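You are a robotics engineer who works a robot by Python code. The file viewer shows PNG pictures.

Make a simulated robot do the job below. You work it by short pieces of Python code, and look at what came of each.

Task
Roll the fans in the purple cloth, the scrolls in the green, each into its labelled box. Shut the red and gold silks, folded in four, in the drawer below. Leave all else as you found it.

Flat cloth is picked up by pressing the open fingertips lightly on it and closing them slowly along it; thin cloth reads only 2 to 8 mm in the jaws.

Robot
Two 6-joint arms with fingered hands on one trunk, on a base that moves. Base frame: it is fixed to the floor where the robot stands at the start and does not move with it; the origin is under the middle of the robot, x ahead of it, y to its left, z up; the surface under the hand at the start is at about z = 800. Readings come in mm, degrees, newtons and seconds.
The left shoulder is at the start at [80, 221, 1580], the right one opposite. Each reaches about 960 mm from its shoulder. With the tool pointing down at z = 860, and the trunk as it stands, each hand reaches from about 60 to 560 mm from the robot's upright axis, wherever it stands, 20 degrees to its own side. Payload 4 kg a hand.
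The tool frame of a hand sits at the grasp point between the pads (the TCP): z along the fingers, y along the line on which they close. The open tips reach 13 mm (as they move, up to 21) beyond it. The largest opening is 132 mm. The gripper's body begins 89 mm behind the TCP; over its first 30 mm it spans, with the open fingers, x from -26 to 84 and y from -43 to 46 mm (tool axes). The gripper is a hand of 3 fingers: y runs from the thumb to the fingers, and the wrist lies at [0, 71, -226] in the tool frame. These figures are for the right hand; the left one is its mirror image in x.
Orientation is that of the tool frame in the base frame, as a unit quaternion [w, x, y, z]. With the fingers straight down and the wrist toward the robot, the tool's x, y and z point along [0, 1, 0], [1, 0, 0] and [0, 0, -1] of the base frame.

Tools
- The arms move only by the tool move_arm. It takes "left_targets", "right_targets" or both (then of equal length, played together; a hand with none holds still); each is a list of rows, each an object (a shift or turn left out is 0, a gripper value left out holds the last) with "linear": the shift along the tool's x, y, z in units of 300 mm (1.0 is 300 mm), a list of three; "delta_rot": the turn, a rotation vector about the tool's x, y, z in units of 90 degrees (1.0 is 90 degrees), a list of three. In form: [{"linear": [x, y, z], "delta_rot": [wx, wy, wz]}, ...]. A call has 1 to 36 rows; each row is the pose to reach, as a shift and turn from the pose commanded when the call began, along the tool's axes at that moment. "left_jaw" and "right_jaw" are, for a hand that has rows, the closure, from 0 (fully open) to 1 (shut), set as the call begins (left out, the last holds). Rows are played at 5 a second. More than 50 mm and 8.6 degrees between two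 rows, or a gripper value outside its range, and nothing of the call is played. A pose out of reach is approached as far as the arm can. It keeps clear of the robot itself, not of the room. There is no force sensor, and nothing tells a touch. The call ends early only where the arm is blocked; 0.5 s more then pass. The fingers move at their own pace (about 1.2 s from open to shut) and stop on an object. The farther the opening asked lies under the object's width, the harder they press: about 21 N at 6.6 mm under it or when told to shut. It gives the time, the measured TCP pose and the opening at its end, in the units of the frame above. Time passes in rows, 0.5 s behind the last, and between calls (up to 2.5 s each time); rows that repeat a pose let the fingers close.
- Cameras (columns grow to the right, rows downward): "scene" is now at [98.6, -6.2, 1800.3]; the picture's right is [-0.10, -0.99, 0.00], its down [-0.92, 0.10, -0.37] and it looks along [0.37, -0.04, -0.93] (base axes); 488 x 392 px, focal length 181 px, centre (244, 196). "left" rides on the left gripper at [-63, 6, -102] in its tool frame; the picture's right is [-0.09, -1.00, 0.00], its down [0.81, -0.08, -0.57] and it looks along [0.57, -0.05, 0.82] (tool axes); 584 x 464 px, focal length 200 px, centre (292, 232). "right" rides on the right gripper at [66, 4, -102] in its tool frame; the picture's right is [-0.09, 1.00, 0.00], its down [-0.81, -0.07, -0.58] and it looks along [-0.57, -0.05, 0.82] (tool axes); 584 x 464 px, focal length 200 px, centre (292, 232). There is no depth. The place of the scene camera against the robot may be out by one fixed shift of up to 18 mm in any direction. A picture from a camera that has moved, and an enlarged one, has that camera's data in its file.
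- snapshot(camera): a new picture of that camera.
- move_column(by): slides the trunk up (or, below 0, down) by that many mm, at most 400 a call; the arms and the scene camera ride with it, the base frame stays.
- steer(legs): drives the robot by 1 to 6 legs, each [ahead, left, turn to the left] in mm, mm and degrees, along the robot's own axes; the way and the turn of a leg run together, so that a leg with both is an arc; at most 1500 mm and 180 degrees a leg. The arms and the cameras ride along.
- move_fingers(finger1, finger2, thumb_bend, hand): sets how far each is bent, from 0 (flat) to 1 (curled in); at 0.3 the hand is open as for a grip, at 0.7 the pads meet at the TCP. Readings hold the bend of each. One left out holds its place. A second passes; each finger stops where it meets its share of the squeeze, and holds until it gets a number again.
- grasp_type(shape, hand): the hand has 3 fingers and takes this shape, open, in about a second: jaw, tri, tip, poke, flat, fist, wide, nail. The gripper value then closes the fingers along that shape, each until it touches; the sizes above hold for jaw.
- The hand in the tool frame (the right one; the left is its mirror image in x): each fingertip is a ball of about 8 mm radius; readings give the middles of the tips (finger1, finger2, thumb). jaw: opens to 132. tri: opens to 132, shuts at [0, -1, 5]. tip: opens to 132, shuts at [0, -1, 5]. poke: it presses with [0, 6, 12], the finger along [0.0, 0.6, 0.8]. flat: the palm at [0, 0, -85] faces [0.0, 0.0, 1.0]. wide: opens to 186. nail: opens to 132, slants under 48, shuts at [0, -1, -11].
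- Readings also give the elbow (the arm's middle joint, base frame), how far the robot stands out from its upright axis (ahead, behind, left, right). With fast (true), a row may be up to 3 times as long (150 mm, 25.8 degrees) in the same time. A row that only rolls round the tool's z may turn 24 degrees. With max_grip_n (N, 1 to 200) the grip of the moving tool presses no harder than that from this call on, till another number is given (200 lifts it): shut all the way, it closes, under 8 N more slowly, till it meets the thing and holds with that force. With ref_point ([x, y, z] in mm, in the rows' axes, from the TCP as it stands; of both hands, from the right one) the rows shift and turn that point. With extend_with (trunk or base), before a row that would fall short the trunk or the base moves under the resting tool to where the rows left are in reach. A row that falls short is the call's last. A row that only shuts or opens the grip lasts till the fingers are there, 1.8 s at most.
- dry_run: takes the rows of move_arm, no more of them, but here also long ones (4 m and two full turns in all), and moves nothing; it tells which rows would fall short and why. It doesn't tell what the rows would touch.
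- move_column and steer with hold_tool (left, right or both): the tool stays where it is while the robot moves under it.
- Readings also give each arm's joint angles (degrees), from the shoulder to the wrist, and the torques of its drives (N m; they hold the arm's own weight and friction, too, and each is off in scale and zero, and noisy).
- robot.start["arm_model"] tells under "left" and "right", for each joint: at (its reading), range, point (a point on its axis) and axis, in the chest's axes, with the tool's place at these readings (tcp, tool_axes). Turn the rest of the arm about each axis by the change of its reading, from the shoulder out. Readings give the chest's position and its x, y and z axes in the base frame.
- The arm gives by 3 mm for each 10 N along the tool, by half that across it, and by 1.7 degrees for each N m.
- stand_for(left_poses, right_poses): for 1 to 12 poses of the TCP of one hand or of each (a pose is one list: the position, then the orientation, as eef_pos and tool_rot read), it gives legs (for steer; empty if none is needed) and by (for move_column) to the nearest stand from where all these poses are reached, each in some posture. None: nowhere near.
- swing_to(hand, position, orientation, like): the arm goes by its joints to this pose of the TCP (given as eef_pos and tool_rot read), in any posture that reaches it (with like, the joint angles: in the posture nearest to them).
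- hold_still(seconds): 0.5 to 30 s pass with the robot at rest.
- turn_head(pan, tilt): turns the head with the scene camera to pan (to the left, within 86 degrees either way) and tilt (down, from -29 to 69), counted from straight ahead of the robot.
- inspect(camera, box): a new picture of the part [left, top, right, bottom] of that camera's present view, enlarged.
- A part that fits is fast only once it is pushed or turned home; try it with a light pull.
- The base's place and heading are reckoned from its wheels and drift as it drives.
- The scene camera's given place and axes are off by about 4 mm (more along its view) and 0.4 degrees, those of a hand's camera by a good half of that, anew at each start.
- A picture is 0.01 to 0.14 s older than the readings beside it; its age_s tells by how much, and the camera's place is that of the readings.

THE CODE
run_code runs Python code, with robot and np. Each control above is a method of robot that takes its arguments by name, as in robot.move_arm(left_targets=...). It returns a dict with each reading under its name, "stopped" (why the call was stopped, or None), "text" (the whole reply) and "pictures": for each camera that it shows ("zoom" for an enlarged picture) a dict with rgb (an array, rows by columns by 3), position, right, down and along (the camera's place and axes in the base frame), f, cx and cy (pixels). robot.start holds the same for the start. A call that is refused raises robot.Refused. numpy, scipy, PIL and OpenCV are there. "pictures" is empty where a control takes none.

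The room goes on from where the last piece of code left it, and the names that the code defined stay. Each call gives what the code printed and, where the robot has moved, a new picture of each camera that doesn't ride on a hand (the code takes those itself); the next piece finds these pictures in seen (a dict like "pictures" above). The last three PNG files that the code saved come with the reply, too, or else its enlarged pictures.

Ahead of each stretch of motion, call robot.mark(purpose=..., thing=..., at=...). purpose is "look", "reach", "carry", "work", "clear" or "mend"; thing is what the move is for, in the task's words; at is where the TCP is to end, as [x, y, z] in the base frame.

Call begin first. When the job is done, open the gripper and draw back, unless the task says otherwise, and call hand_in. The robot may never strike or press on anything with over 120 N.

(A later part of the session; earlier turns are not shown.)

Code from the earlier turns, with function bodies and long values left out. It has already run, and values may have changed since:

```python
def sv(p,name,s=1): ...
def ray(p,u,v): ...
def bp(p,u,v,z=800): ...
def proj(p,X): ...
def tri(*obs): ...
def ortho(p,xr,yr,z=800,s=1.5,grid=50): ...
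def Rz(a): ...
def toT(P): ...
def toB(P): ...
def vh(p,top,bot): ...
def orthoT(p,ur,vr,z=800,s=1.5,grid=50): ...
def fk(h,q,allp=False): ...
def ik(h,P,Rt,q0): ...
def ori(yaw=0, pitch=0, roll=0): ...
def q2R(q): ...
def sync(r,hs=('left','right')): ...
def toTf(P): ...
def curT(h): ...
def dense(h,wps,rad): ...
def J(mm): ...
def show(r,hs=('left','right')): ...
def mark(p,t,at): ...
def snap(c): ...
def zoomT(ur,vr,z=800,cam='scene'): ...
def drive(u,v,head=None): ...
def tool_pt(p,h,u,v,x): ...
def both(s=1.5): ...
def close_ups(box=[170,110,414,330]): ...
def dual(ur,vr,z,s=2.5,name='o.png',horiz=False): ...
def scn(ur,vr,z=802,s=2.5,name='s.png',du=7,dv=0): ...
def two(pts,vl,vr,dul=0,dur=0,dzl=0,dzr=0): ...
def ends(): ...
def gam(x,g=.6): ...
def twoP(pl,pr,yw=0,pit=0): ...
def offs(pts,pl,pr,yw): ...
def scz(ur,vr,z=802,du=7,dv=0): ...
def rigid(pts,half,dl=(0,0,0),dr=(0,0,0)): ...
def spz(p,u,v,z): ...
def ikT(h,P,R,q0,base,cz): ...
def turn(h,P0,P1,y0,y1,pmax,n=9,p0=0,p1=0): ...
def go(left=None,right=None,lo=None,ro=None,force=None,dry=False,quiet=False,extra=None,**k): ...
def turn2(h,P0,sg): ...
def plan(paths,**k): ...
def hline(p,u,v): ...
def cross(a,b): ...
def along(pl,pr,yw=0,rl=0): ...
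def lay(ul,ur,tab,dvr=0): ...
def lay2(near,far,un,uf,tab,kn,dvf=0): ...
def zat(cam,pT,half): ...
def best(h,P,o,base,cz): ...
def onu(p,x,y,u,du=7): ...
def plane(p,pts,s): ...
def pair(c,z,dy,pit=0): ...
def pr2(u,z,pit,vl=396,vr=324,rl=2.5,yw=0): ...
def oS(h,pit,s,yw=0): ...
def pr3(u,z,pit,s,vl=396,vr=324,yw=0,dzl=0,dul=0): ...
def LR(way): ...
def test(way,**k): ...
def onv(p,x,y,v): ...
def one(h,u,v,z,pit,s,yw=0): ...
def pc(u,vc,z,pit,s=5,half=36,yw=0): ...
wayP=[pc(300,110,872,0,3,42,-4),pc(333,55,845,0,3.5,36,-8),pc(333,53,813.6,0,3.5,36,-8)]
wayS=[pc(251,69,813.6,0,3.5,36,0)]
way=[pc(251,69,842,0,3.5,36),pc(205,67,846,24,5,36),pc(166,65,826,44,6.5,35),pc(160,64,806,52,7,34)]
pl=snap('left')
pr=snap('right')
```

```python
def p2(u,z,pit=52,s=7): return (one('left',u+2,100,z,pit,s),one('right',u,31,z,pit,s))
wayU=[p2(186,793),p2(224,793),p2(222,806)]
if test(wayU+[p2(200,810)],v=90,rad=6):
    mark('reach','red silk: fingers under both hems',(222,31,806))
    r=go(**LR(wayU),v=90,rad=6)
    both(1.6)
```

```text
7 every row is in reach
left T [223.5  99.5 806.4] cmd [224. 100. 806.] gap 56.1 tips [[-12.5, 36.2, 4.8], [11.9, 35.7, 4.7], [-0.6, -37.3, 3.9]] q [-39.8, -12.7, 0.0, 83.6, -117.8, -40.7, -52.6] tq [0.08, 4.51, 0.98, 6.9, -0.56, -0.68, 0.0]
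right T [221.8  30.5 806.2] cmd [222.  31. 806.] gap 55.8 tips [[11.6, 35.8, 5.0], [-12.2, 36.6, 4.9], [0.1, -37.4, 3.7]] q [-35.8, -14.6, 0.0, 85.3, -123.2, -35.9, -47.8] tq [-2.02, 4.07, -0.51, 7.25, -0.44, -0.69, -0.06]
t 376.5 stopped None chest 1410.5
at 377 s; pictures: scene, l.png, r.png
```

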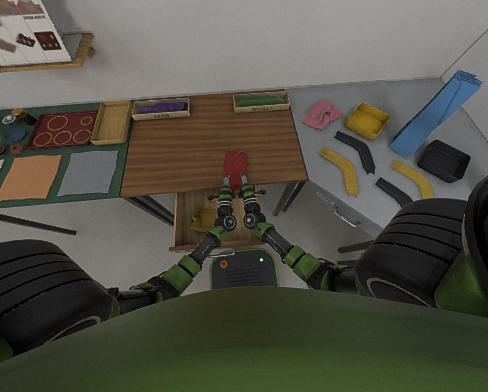

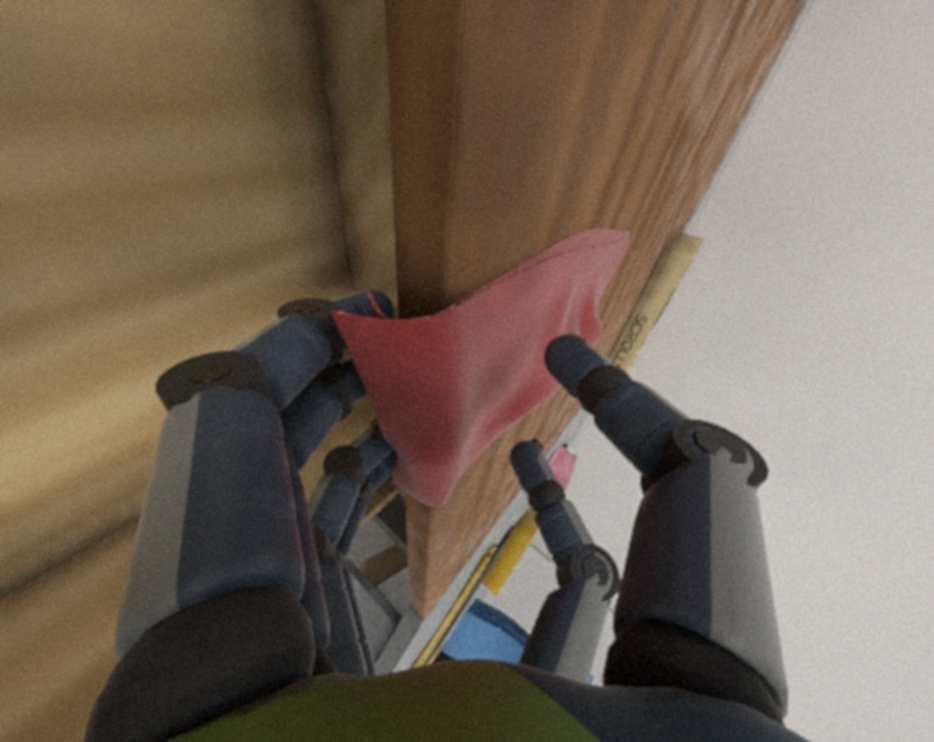

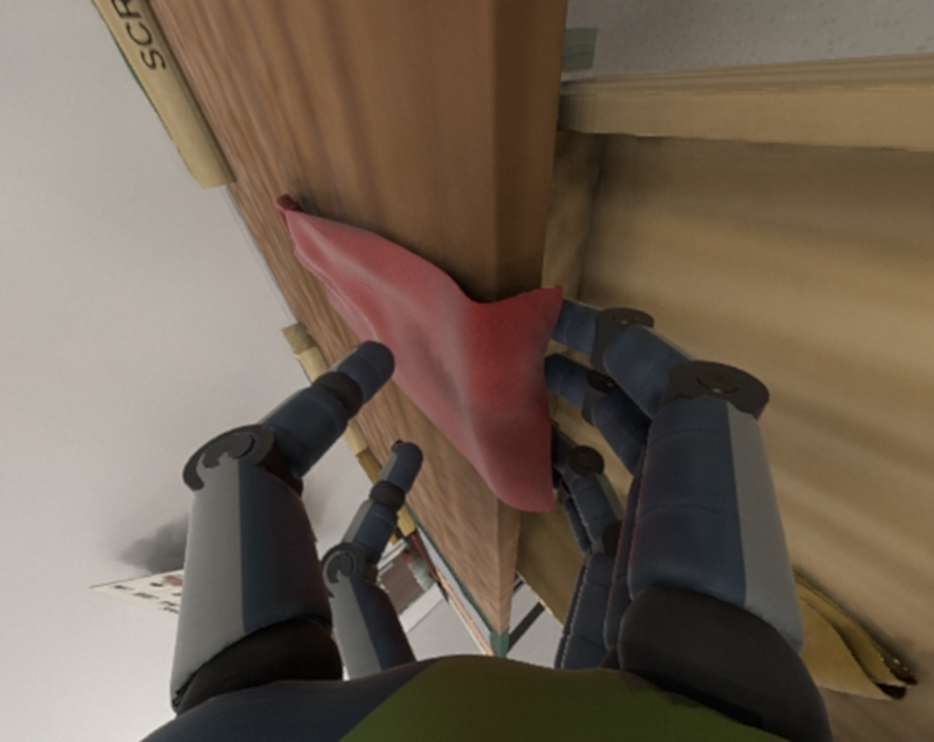

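```python
za=robot.inspect(camera='right',box=[280,150,400,290])['pictures']['zoom'];sv(gam(za['rgb']),'a.png',1.8)
zb=robot.inspect(camera='left',box=[180,160,300,300])['pictures']['zoom'];sv(gam(zb['rgb']),'b.png',1.8)
```

```text
at 377 s; pictures: a.png, b.png
```

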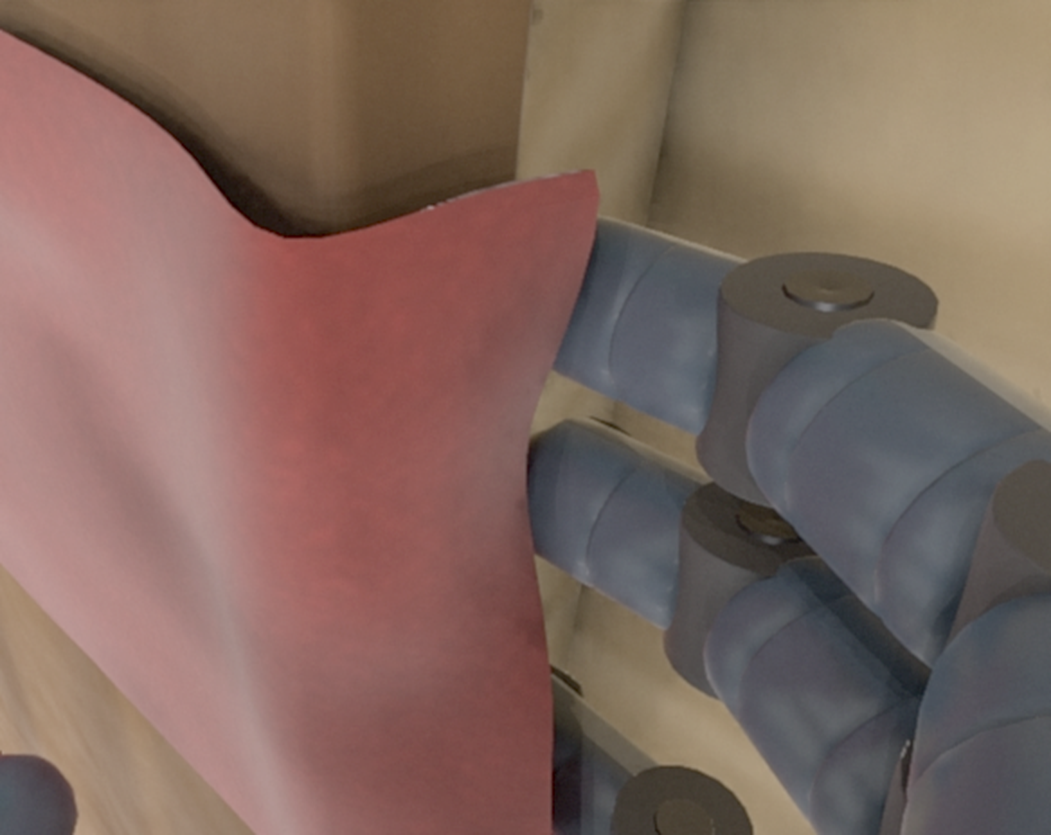

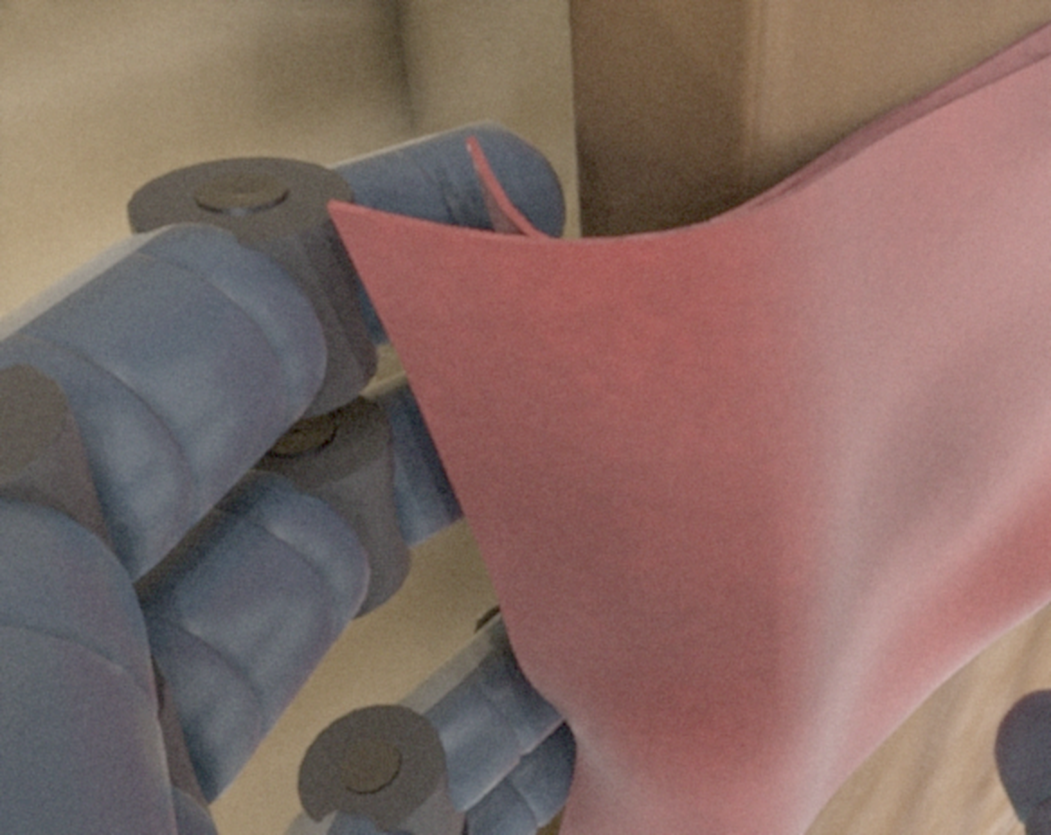

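```python
wayU=[p2(211,810),p2(204,820),p2(207,823.5),p2(221,824)]
if test(wayU,v=50,rad=4):
    r=go(**LR(wayU),v=50,rad=4)
    za=robot.inspect(camera='right',box=[230,130,410,310])['pictures']['zoom'];sv(gam(za['rgb']),'a.png',1.7)
    zb=robot.inspect(camera='left',box=[170,130,350,310])['pictures']['zoom'];sv(gam(zb['rgb']),'b.png',1.7)
```

```text
5 every row is in reach
left T [222.8  99.3 824. ] cmd [223. 100. 824.] gap 56.1 tips [[-12.5, 36.2, 4.8], [11.9, 35.7, 4.7], [-0.6, -37.3, 3.9]] q [-40.0, -14.0, 0.0, 87.9, -114.5, -39.6, -56.8] tq [0.54, 5.12, 0.49, 6.69, -0.61, -0.57, 0.0]
right T [220.9  30.2 823.9] cmd [221.  31. 824.] gap 55.8 tips [[11.6, 35.8, 5.0], [-12.2, 36.6, 4.9], [0.1, -37.4, 3.7]] q [-35.9, -16.0, 0.0, 89.7, -119.5, -34.5, -52.4] tq [-1.21, 4.68, -0.4, 7.23, -0.6, -0.51, -0.07]
t 377.9 stopped None chest 1410.5
at 378 s; pictures: scene, a.png, b.png
```

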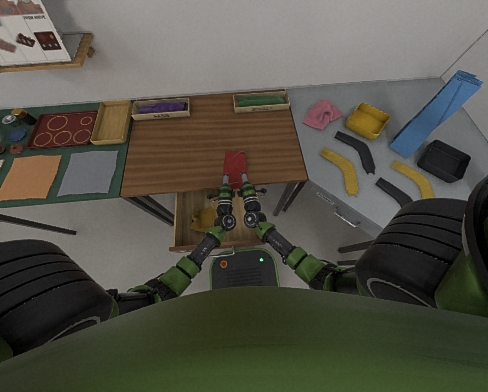

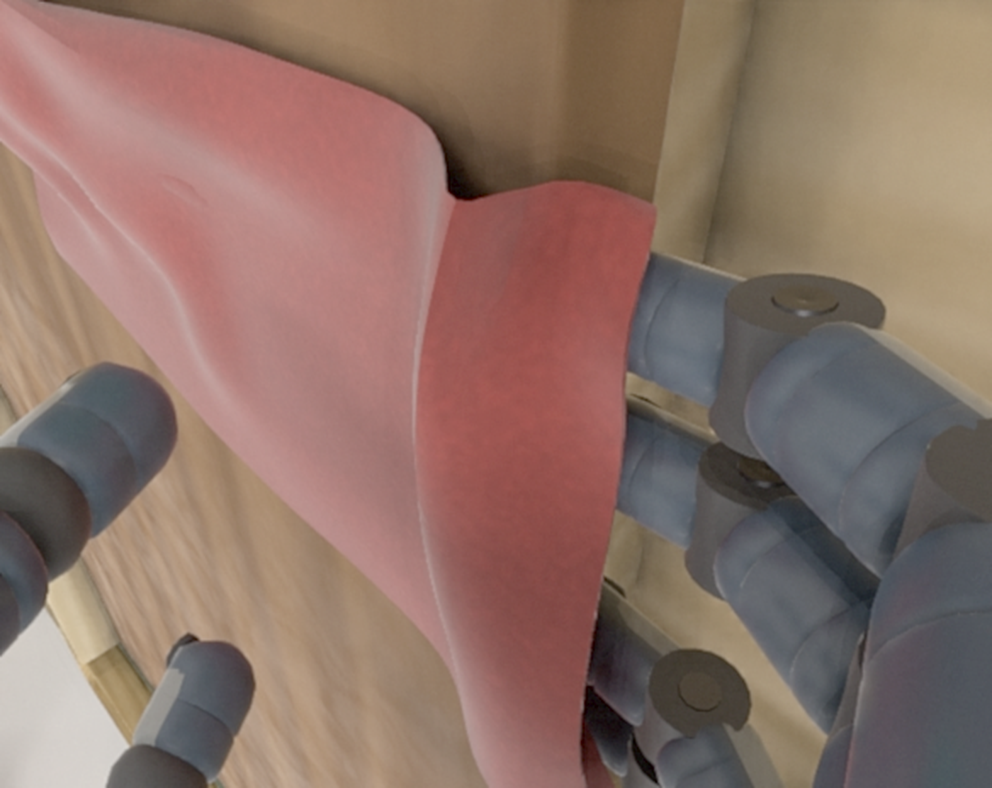

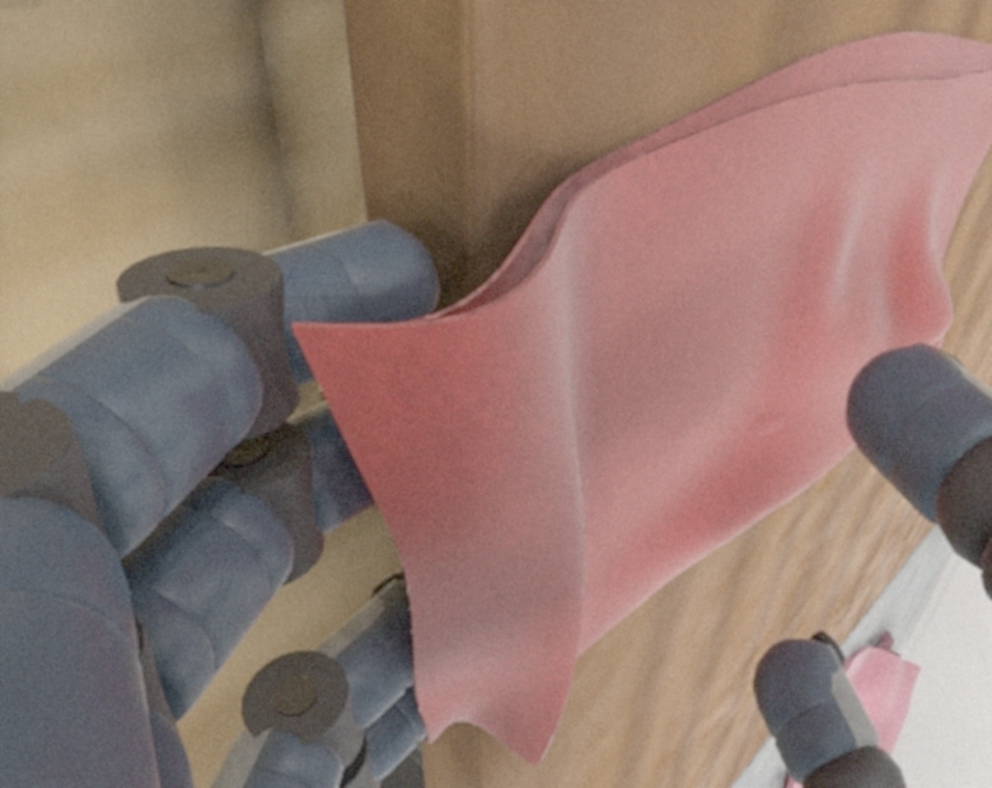

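```python
mark('reach','red silk: grip both layers at the near end',(200,31,812))
r=go(**LR([p2(200,812)]),v=10,lo=0,ro=0,force=7,hold=5)
za=robot.inspect(camera='right',box=[190,130,410,350])['pictures']['zoom'];sv(gam(za['rgb']),'a.png',1.7)
zb=robot.inspect(camera='left',box=[190,130,400,330])['pictures']['zoom'];sv(gam(zb['rgb']),'b.png',1.7)
```

```text
left T [201.5  99.6 812. ] cmd [202. 100. 812.] gap 0.0 tips [[-13.0, 2.1, 6.2], [12.2, 2.5, 6.4], [0.6, -8.3, 5.5]] q [-43.1, -15.4, 0.0, 86.9, -114.7, -43.4, -55.3] tq [0.05, 3.61, 0.4, 6.81, -0.52, -0.68, -0.08]
right T [199.4  30.3 812.1] cmd [200.  31. 812.] gap 0.0 tips [[11.5, 5.1, 5.8], [-11.8, 5.0, 7.2], [-0.1, -7.5, 4.7]] q [-38.9, -17.6, 0.0, 88.7, -119.8, -38.3, -50.9] tq [-1.12, 2.75, -0.5, 6.23, -0.42, -0.55, -0.11]
t 381.7 stopped None chest 1410.5
at 382 s; pictures: scene, a.png, b.png
```

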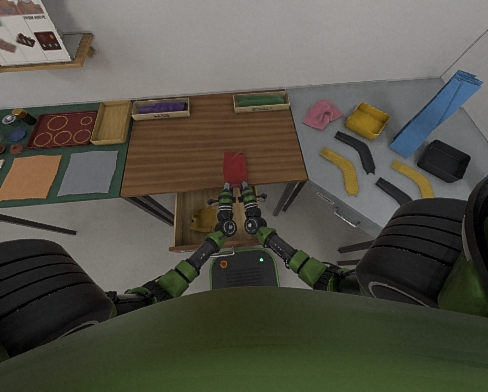

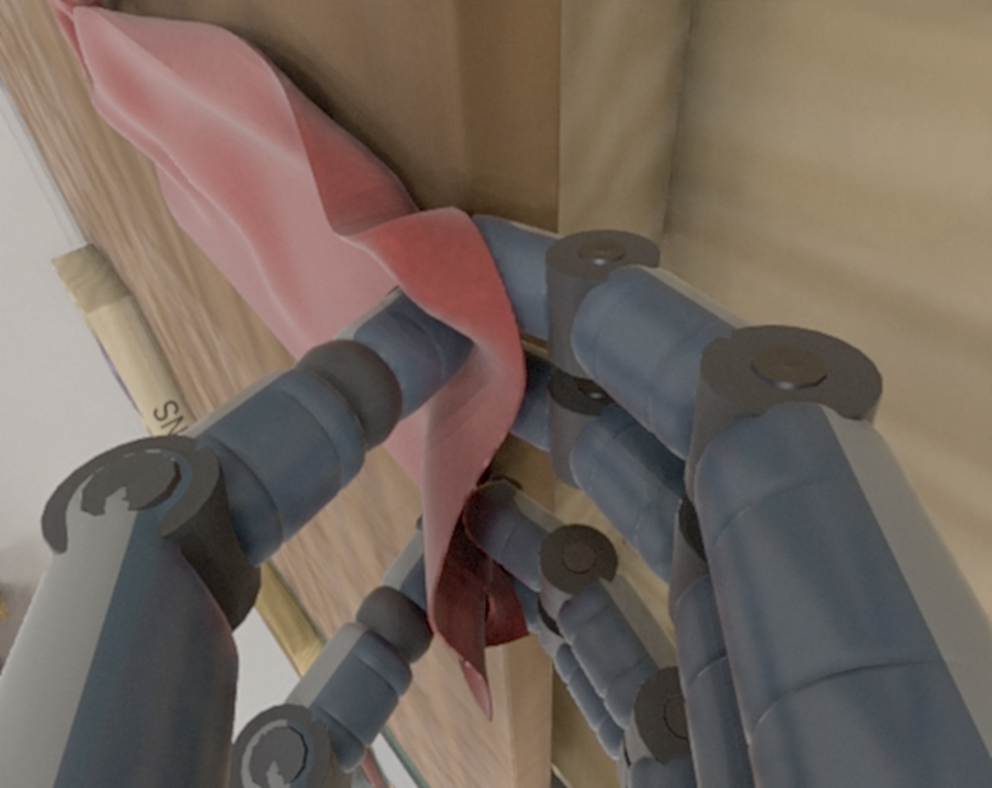

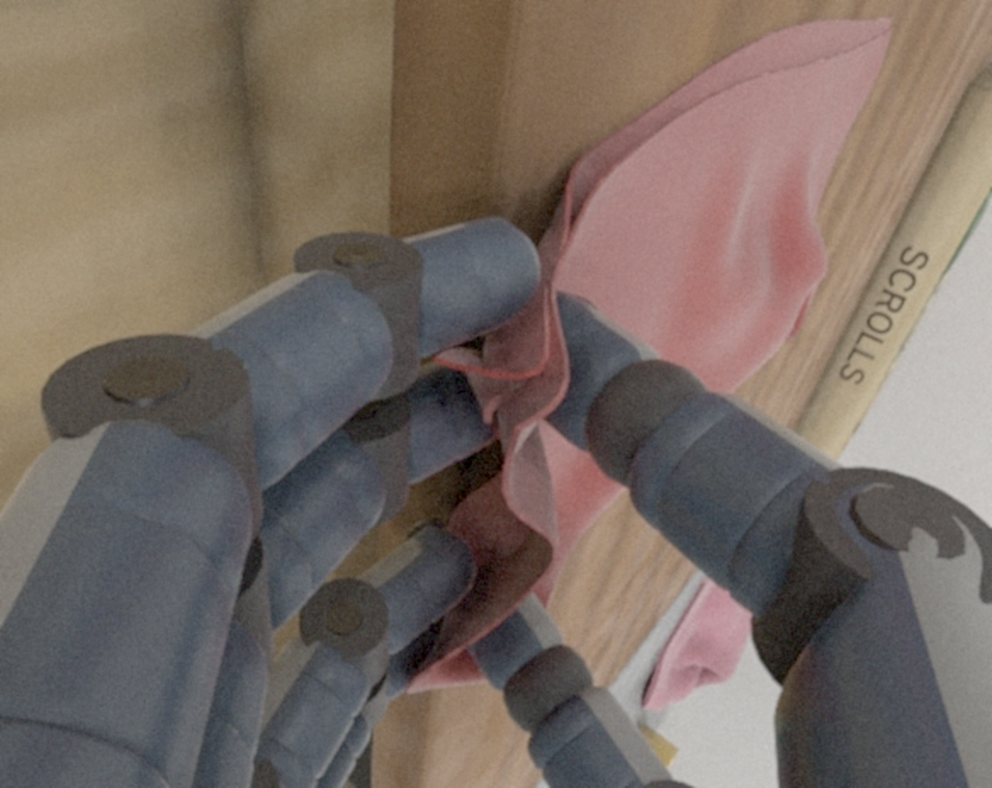

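```python
H=34
wayA=[pc(208,65.5,860,48,7,H),pc(250,66,960,30,6,H),pc(255,72,1055,16,5.5,H)]
if test(wayA,v=150):
    mark('carry','red silk: lift by its near end',(255,38,1055))
    r=go(**LR(wayA),v=150)
    both(1.8)
    z=zoomT((230,330),(-20,160),900);sv(gam(z['rgb']),'c.png',2)
```

```text
10 every row is in reach
left T [ 254.1  105.4 1055.3] cmd [ 255.  106. 1055.] gap 0.0 tips [[-13.0, 2.1, 6.2], [12.2, 2.5, 6.4], [0.6, -8.3, 5.5]] q [-27.4, 8.1, 0.0, 125.5, -19.3, -80.2, -157.0] tq [0.36, 12.05, 0.27, 6.0, -0.22, 0.73, 0.0]
right T [ 254.7   37.4 1055.4] cmd [ 255.   38. 1055.] gap 0.0 tips [[11.5, 5.1, 5.8], [-11.8, 5.0, 7.2], [-0.1, -7.5, 4.7]] q [-26.4, 7.8, 0.0, 125.7, -17.0, -79.0, -158.6] tq [-1.22, 11.96, -0.53, 6.09, -0.27, 0.66, -0.02]
t 384.4 stopped None chest 1410.5
at 385 s; pictures: scene, l.png, r.png, c.png
```

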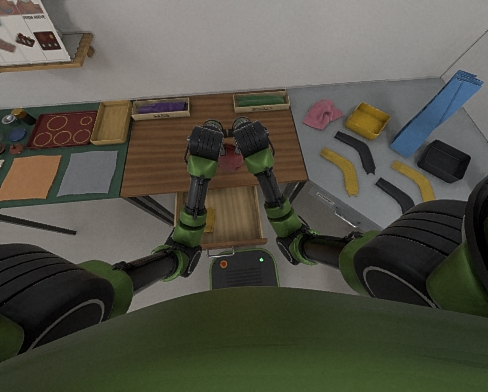

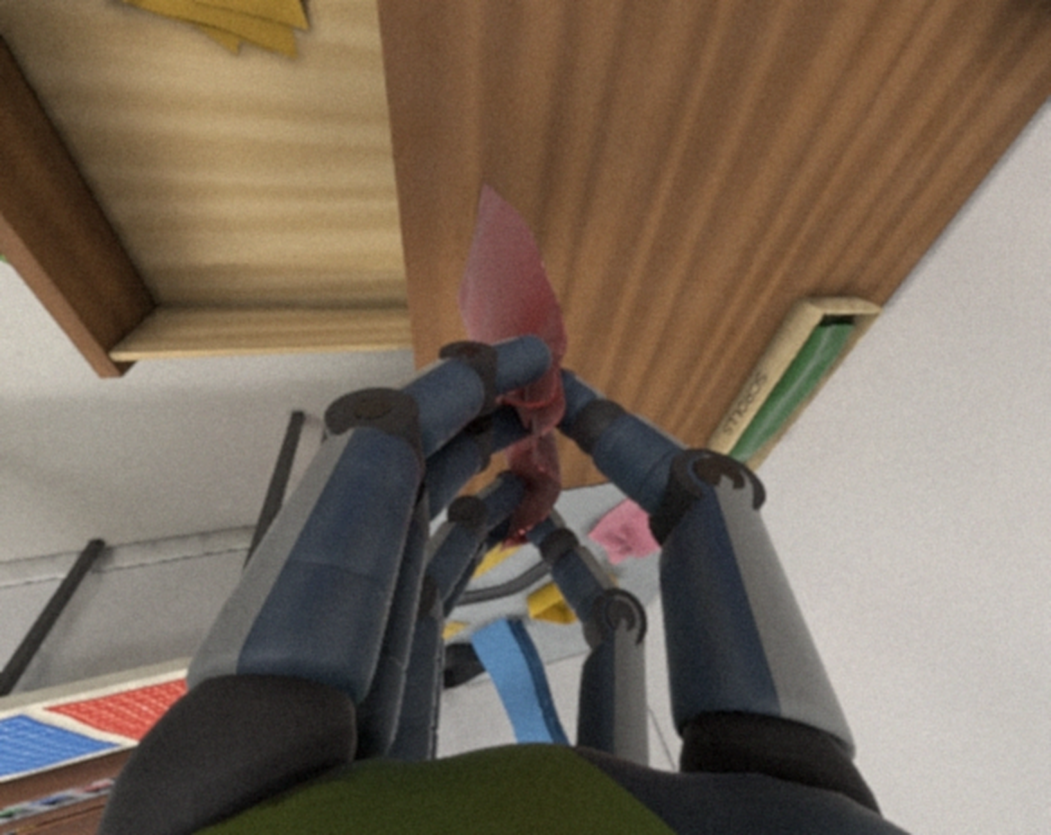

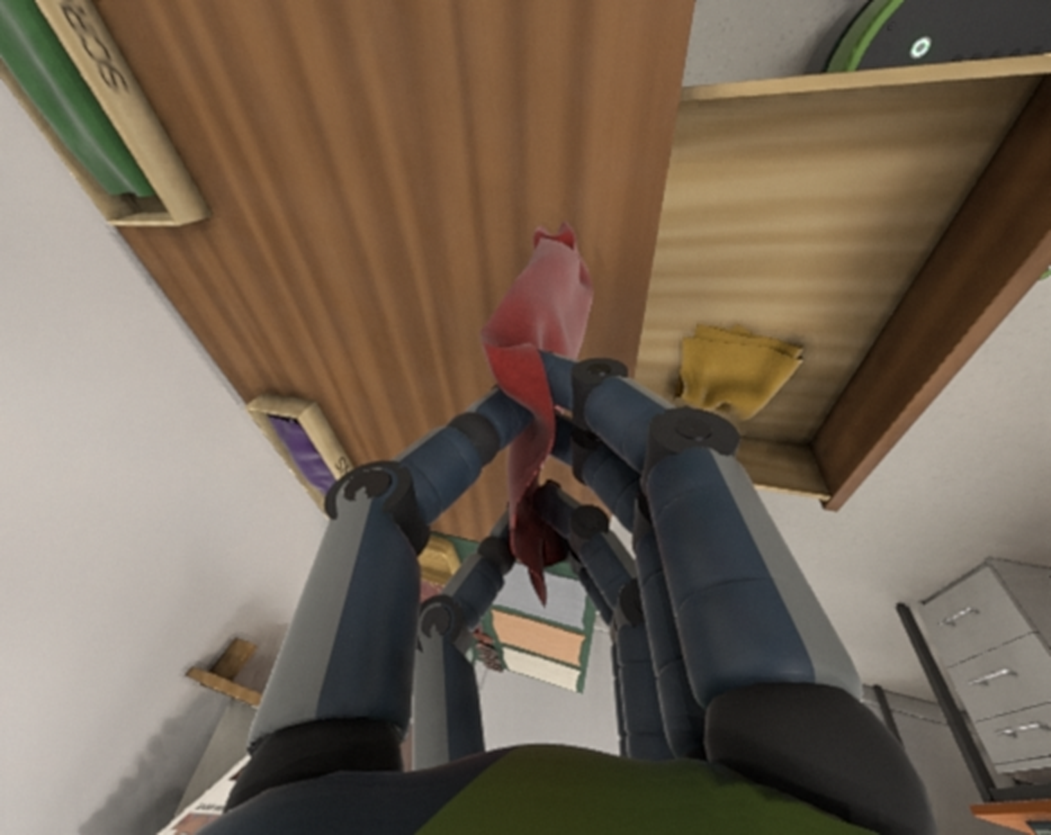

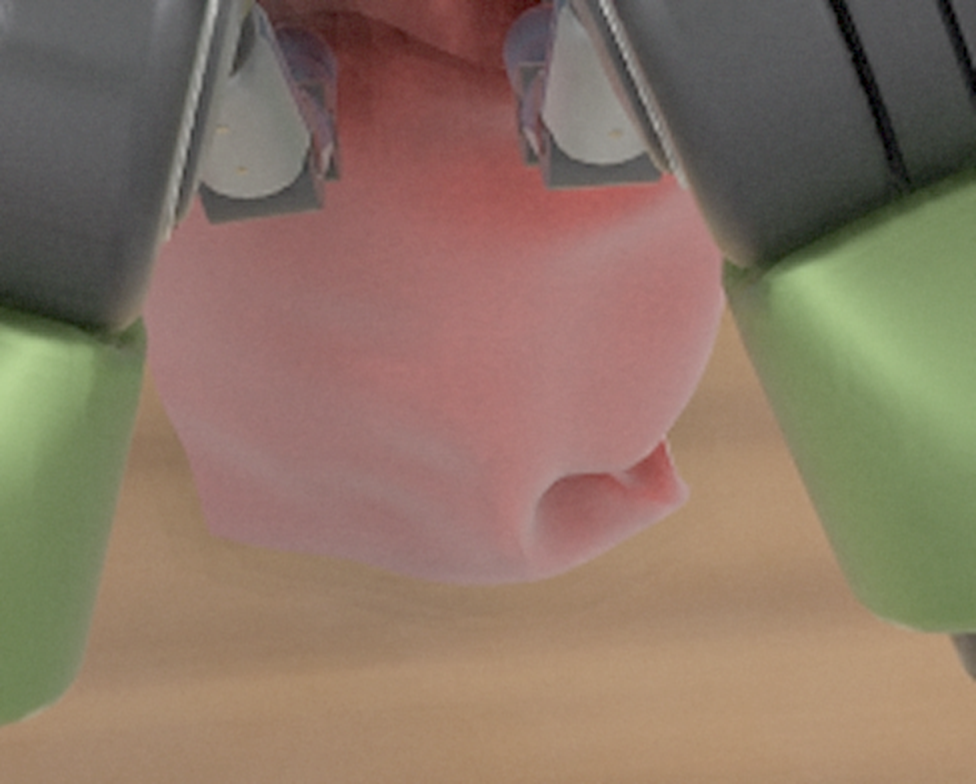

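```python
za=robot.inspect(camera='right',box=[270,105,350,175])['pictures']['zoom'];sv(gam(za['rgb']),'a.png',1.7)
z=zoomT((255,290),(0,90),845);sv(gam(z['rgb']),'c.png',2)
```

```text
at 385 s; pictures: a.png, c.png
```

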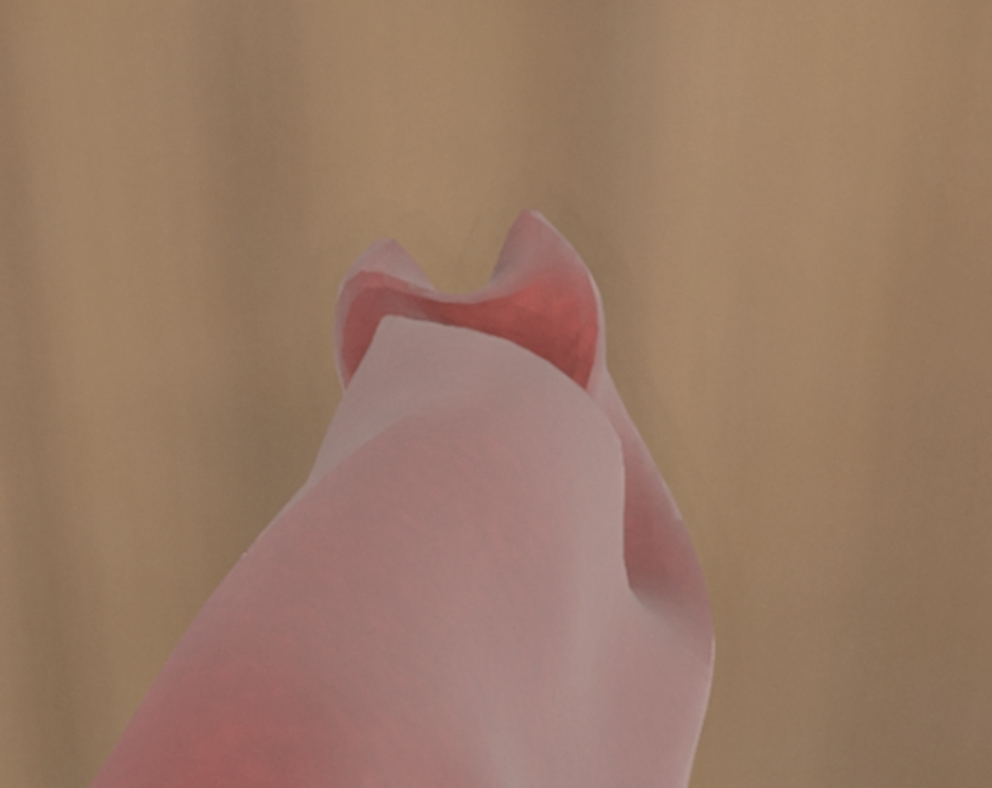

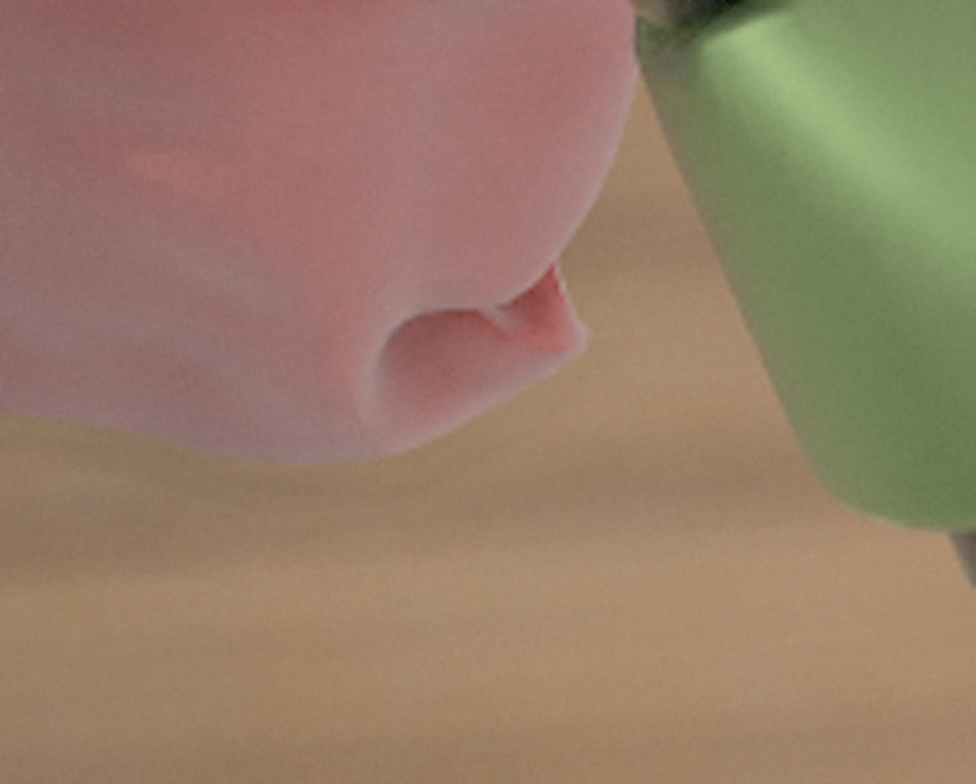

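```python
s=5.5
wayB=[pc(175,98,1048,14,s,H),pc(146,100,985,12,s,H),pc(136,100,912,12,s,H),pc(95,100,874,14,s,H),pc(25,100,838,14,s,H),pc(-20,100,820,8,s,H)]
ok=test(wayB,v=130)
wayC=[pc(-8,100,785,-4,s,H),pc(45,100,742,-16,s,H),pc(100,100,697,-23,s,H)]
ok2=test(wayB+wayC,v=160)
if ok and ok2:
    mark('carry','red silk: lay its first half in the drawer',(-20,66,820))
    r=go(**LR(wayB),v=130)
    both(1.8)
    dual((-60,220),(-10,210),674,3,horiz=True)
```

```text
18 every row is in reach
21 every row is in reach
left T [-20.8 133.9 820.7] cmd [-20. 134. 820.] gap 0.0 tips [[-13.0, 2.1, 6.2], [12.2, 2.5, 6.4], [0.6, -8.3, 5.5]] q [-61.6, -33.9, 0.0, 122.7, -43.6, -65.1, -105.6] tq [0.52, -1.89, 0.15, 7.09, -0.51, 0.2, -0.07]
right T [-20.1  65.7 819.7] cmd [-20.  66. 820.] gap 0.0 tips [[11.5, 5.1, 5.8], [-11.8, 5.0, 7.2], [-0.1, -7.5, 4.7]] q [-66.8, -27.4, 0.0, 119.1, -43.9, -69.6, -104.6] tq [-1.19, 0.86, -0.41, 6.86, -0.55, 0.17, -0.08]
t 390.4 stopped None chest 1410.5
at 390 s; pictures: scene, l.png, r.png, o.png
```

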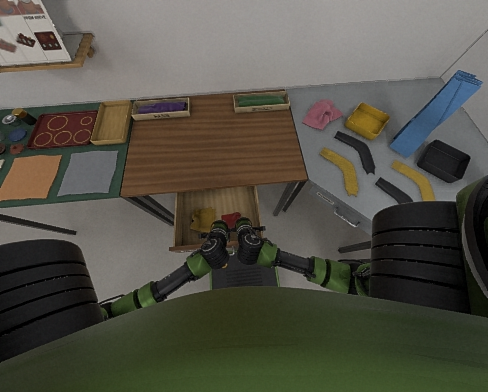

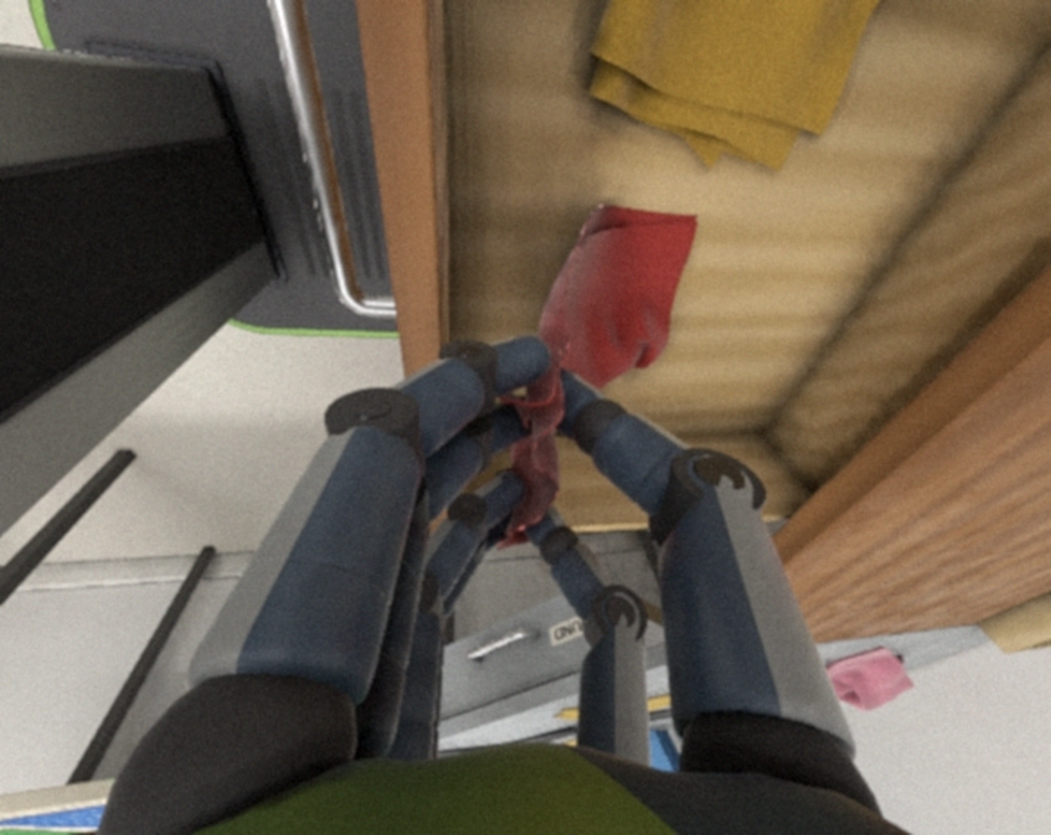

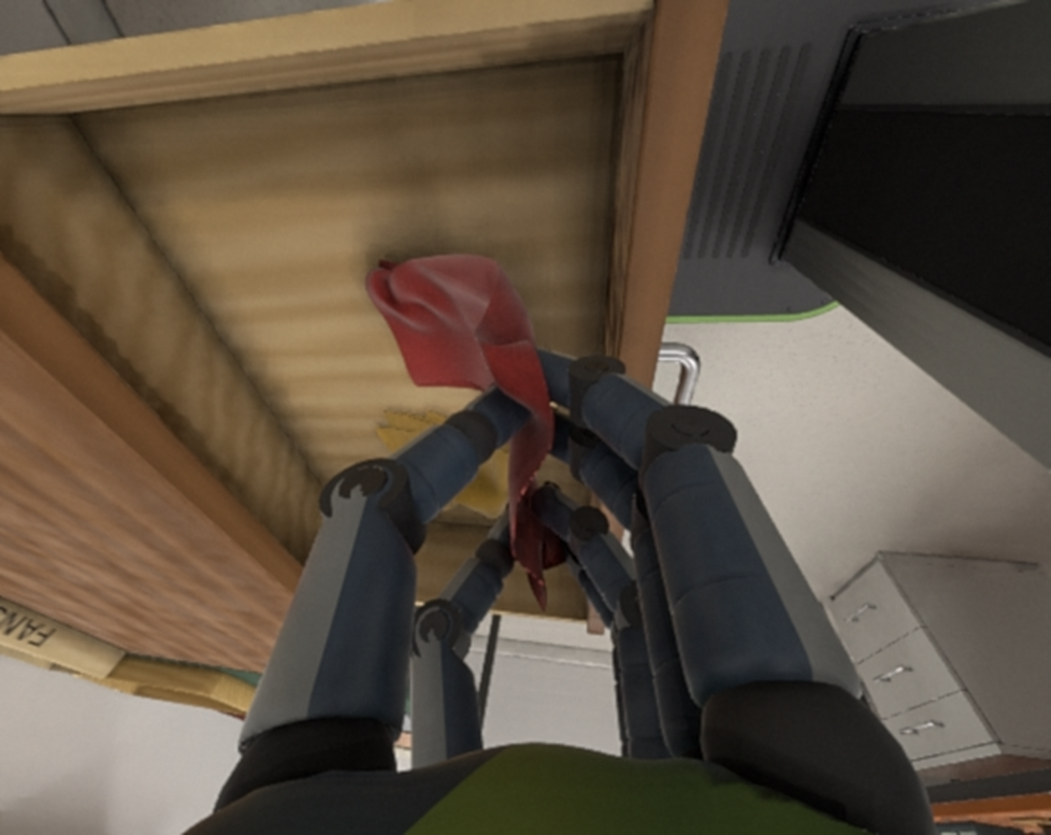

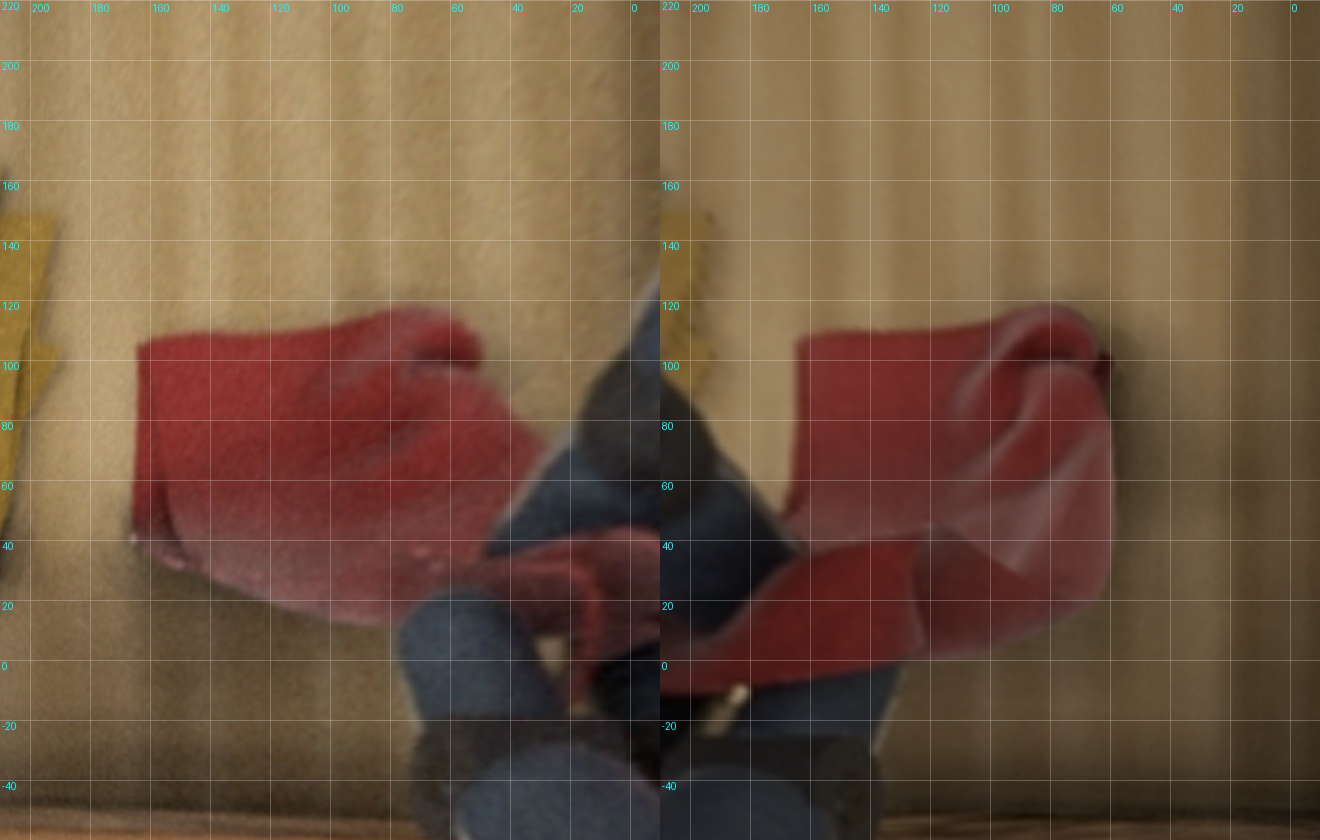

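```python
print(curT('left'),curT('right'))
```

```text
(array([-20., 134., 820.]), array([[-1.33391506e-02, -9.90268069e-01,  1.38532376e-01],
       [-9.95396198e-01,  2.99150397e-16, -9.58457525e-02],
       [ 9.49129882e-02, -1.39173101e-01, -9.85709071e-01]])) (array([-20.,  66., 820.]), array([[ 1.33391506e-02, -9.90268069e-01,  1.38532376e-01],
       [-9.95396198e-01,  1.90386622e-16,  9.58457525e-02],
       [-9.49129882e-02, -1.39173101e-01, -9.85709071e-01]]))
at 390 s; pictures: none, as the robot has not moved
```

```python
both(1.5)
p=zoomT((-80,240),(-40,390),z=700);sv(p,'s.png',1.5)
way=[pc(-8,103,785,-4,s,H),pc(30,106,742,-16,s,H),pc(72,108,702,-23,s,H)]
print(test(way,v=90))
```

```text
10 every row is in reach
True
at 390 s; pictures: scene, l.png, r.png, s.png
```

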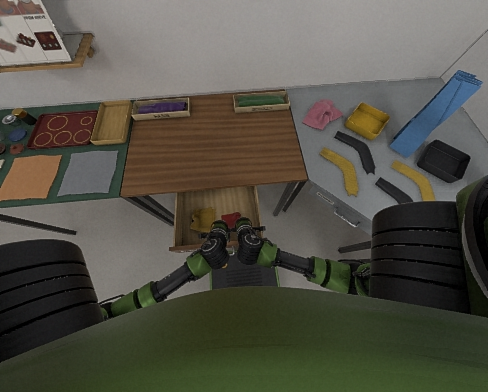

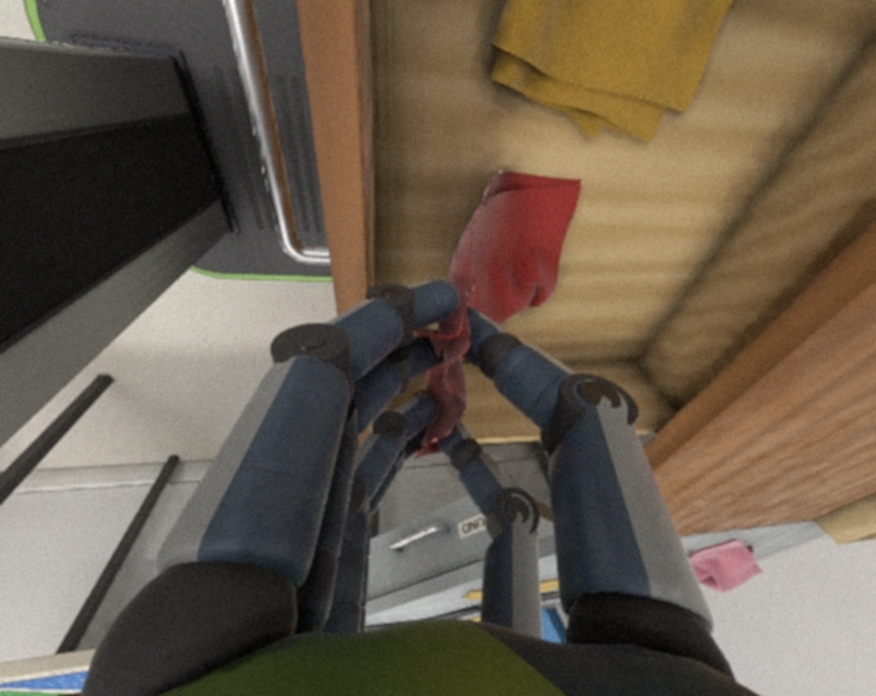

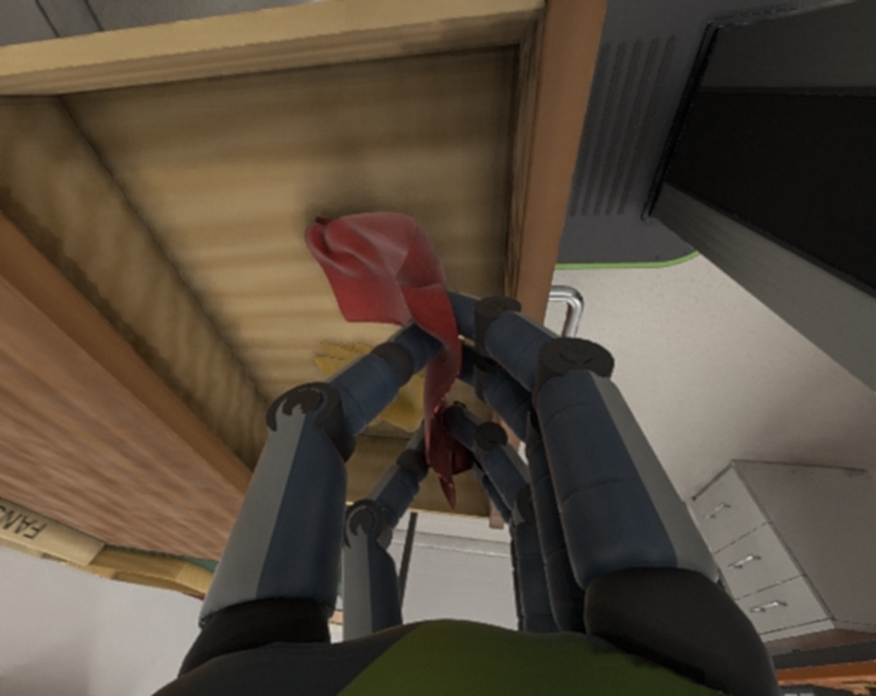

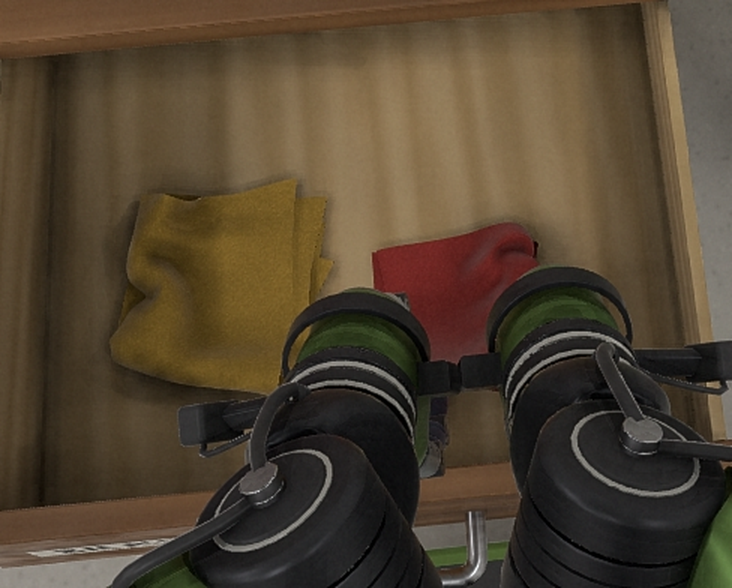

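```python
mark('work','red silk: second fold',(72,108,702))
go(**LR(way),v=90)
both(1.5)
p=zoomT((-80,240),(-40,390),z=700);sv(p,'s.png',1.5)
```

```text
left T [ 72.1 141.6 702.5] cmd [ 72. 142. 702.] gap 0.0 tips [[-13.0, 2.1, 6.2], [12.2, 2.5, 6.4], [-0.1, -9.9, 4.5]] q [-24.2, -7.1, 0.0, 87.1, -3.7, -62.6, -151.0] tq [-0.34, 6.01, 0.51, 6.95, -0.1, 0.2, -0.06]
right T [ 72.5  73.9 702.6] cmd [ 72.  74. 702.] gap 0.0 tips [[11.5, 5.1, 5.8], [-11.8, 5.0, 7.2], [-0.1, -7.5, 4.7]] q [-33.7, -1.9, 0.0, 81.8, -6.2, -63.1, -142.0] tq [-1.26, 8.13, -0.47, 6.92, -0.19, 0.16, -0.09]
t 393.0 stopped None chest 1410.5
at 393 s; pictures: scene, l.png, r.png, s.png
```

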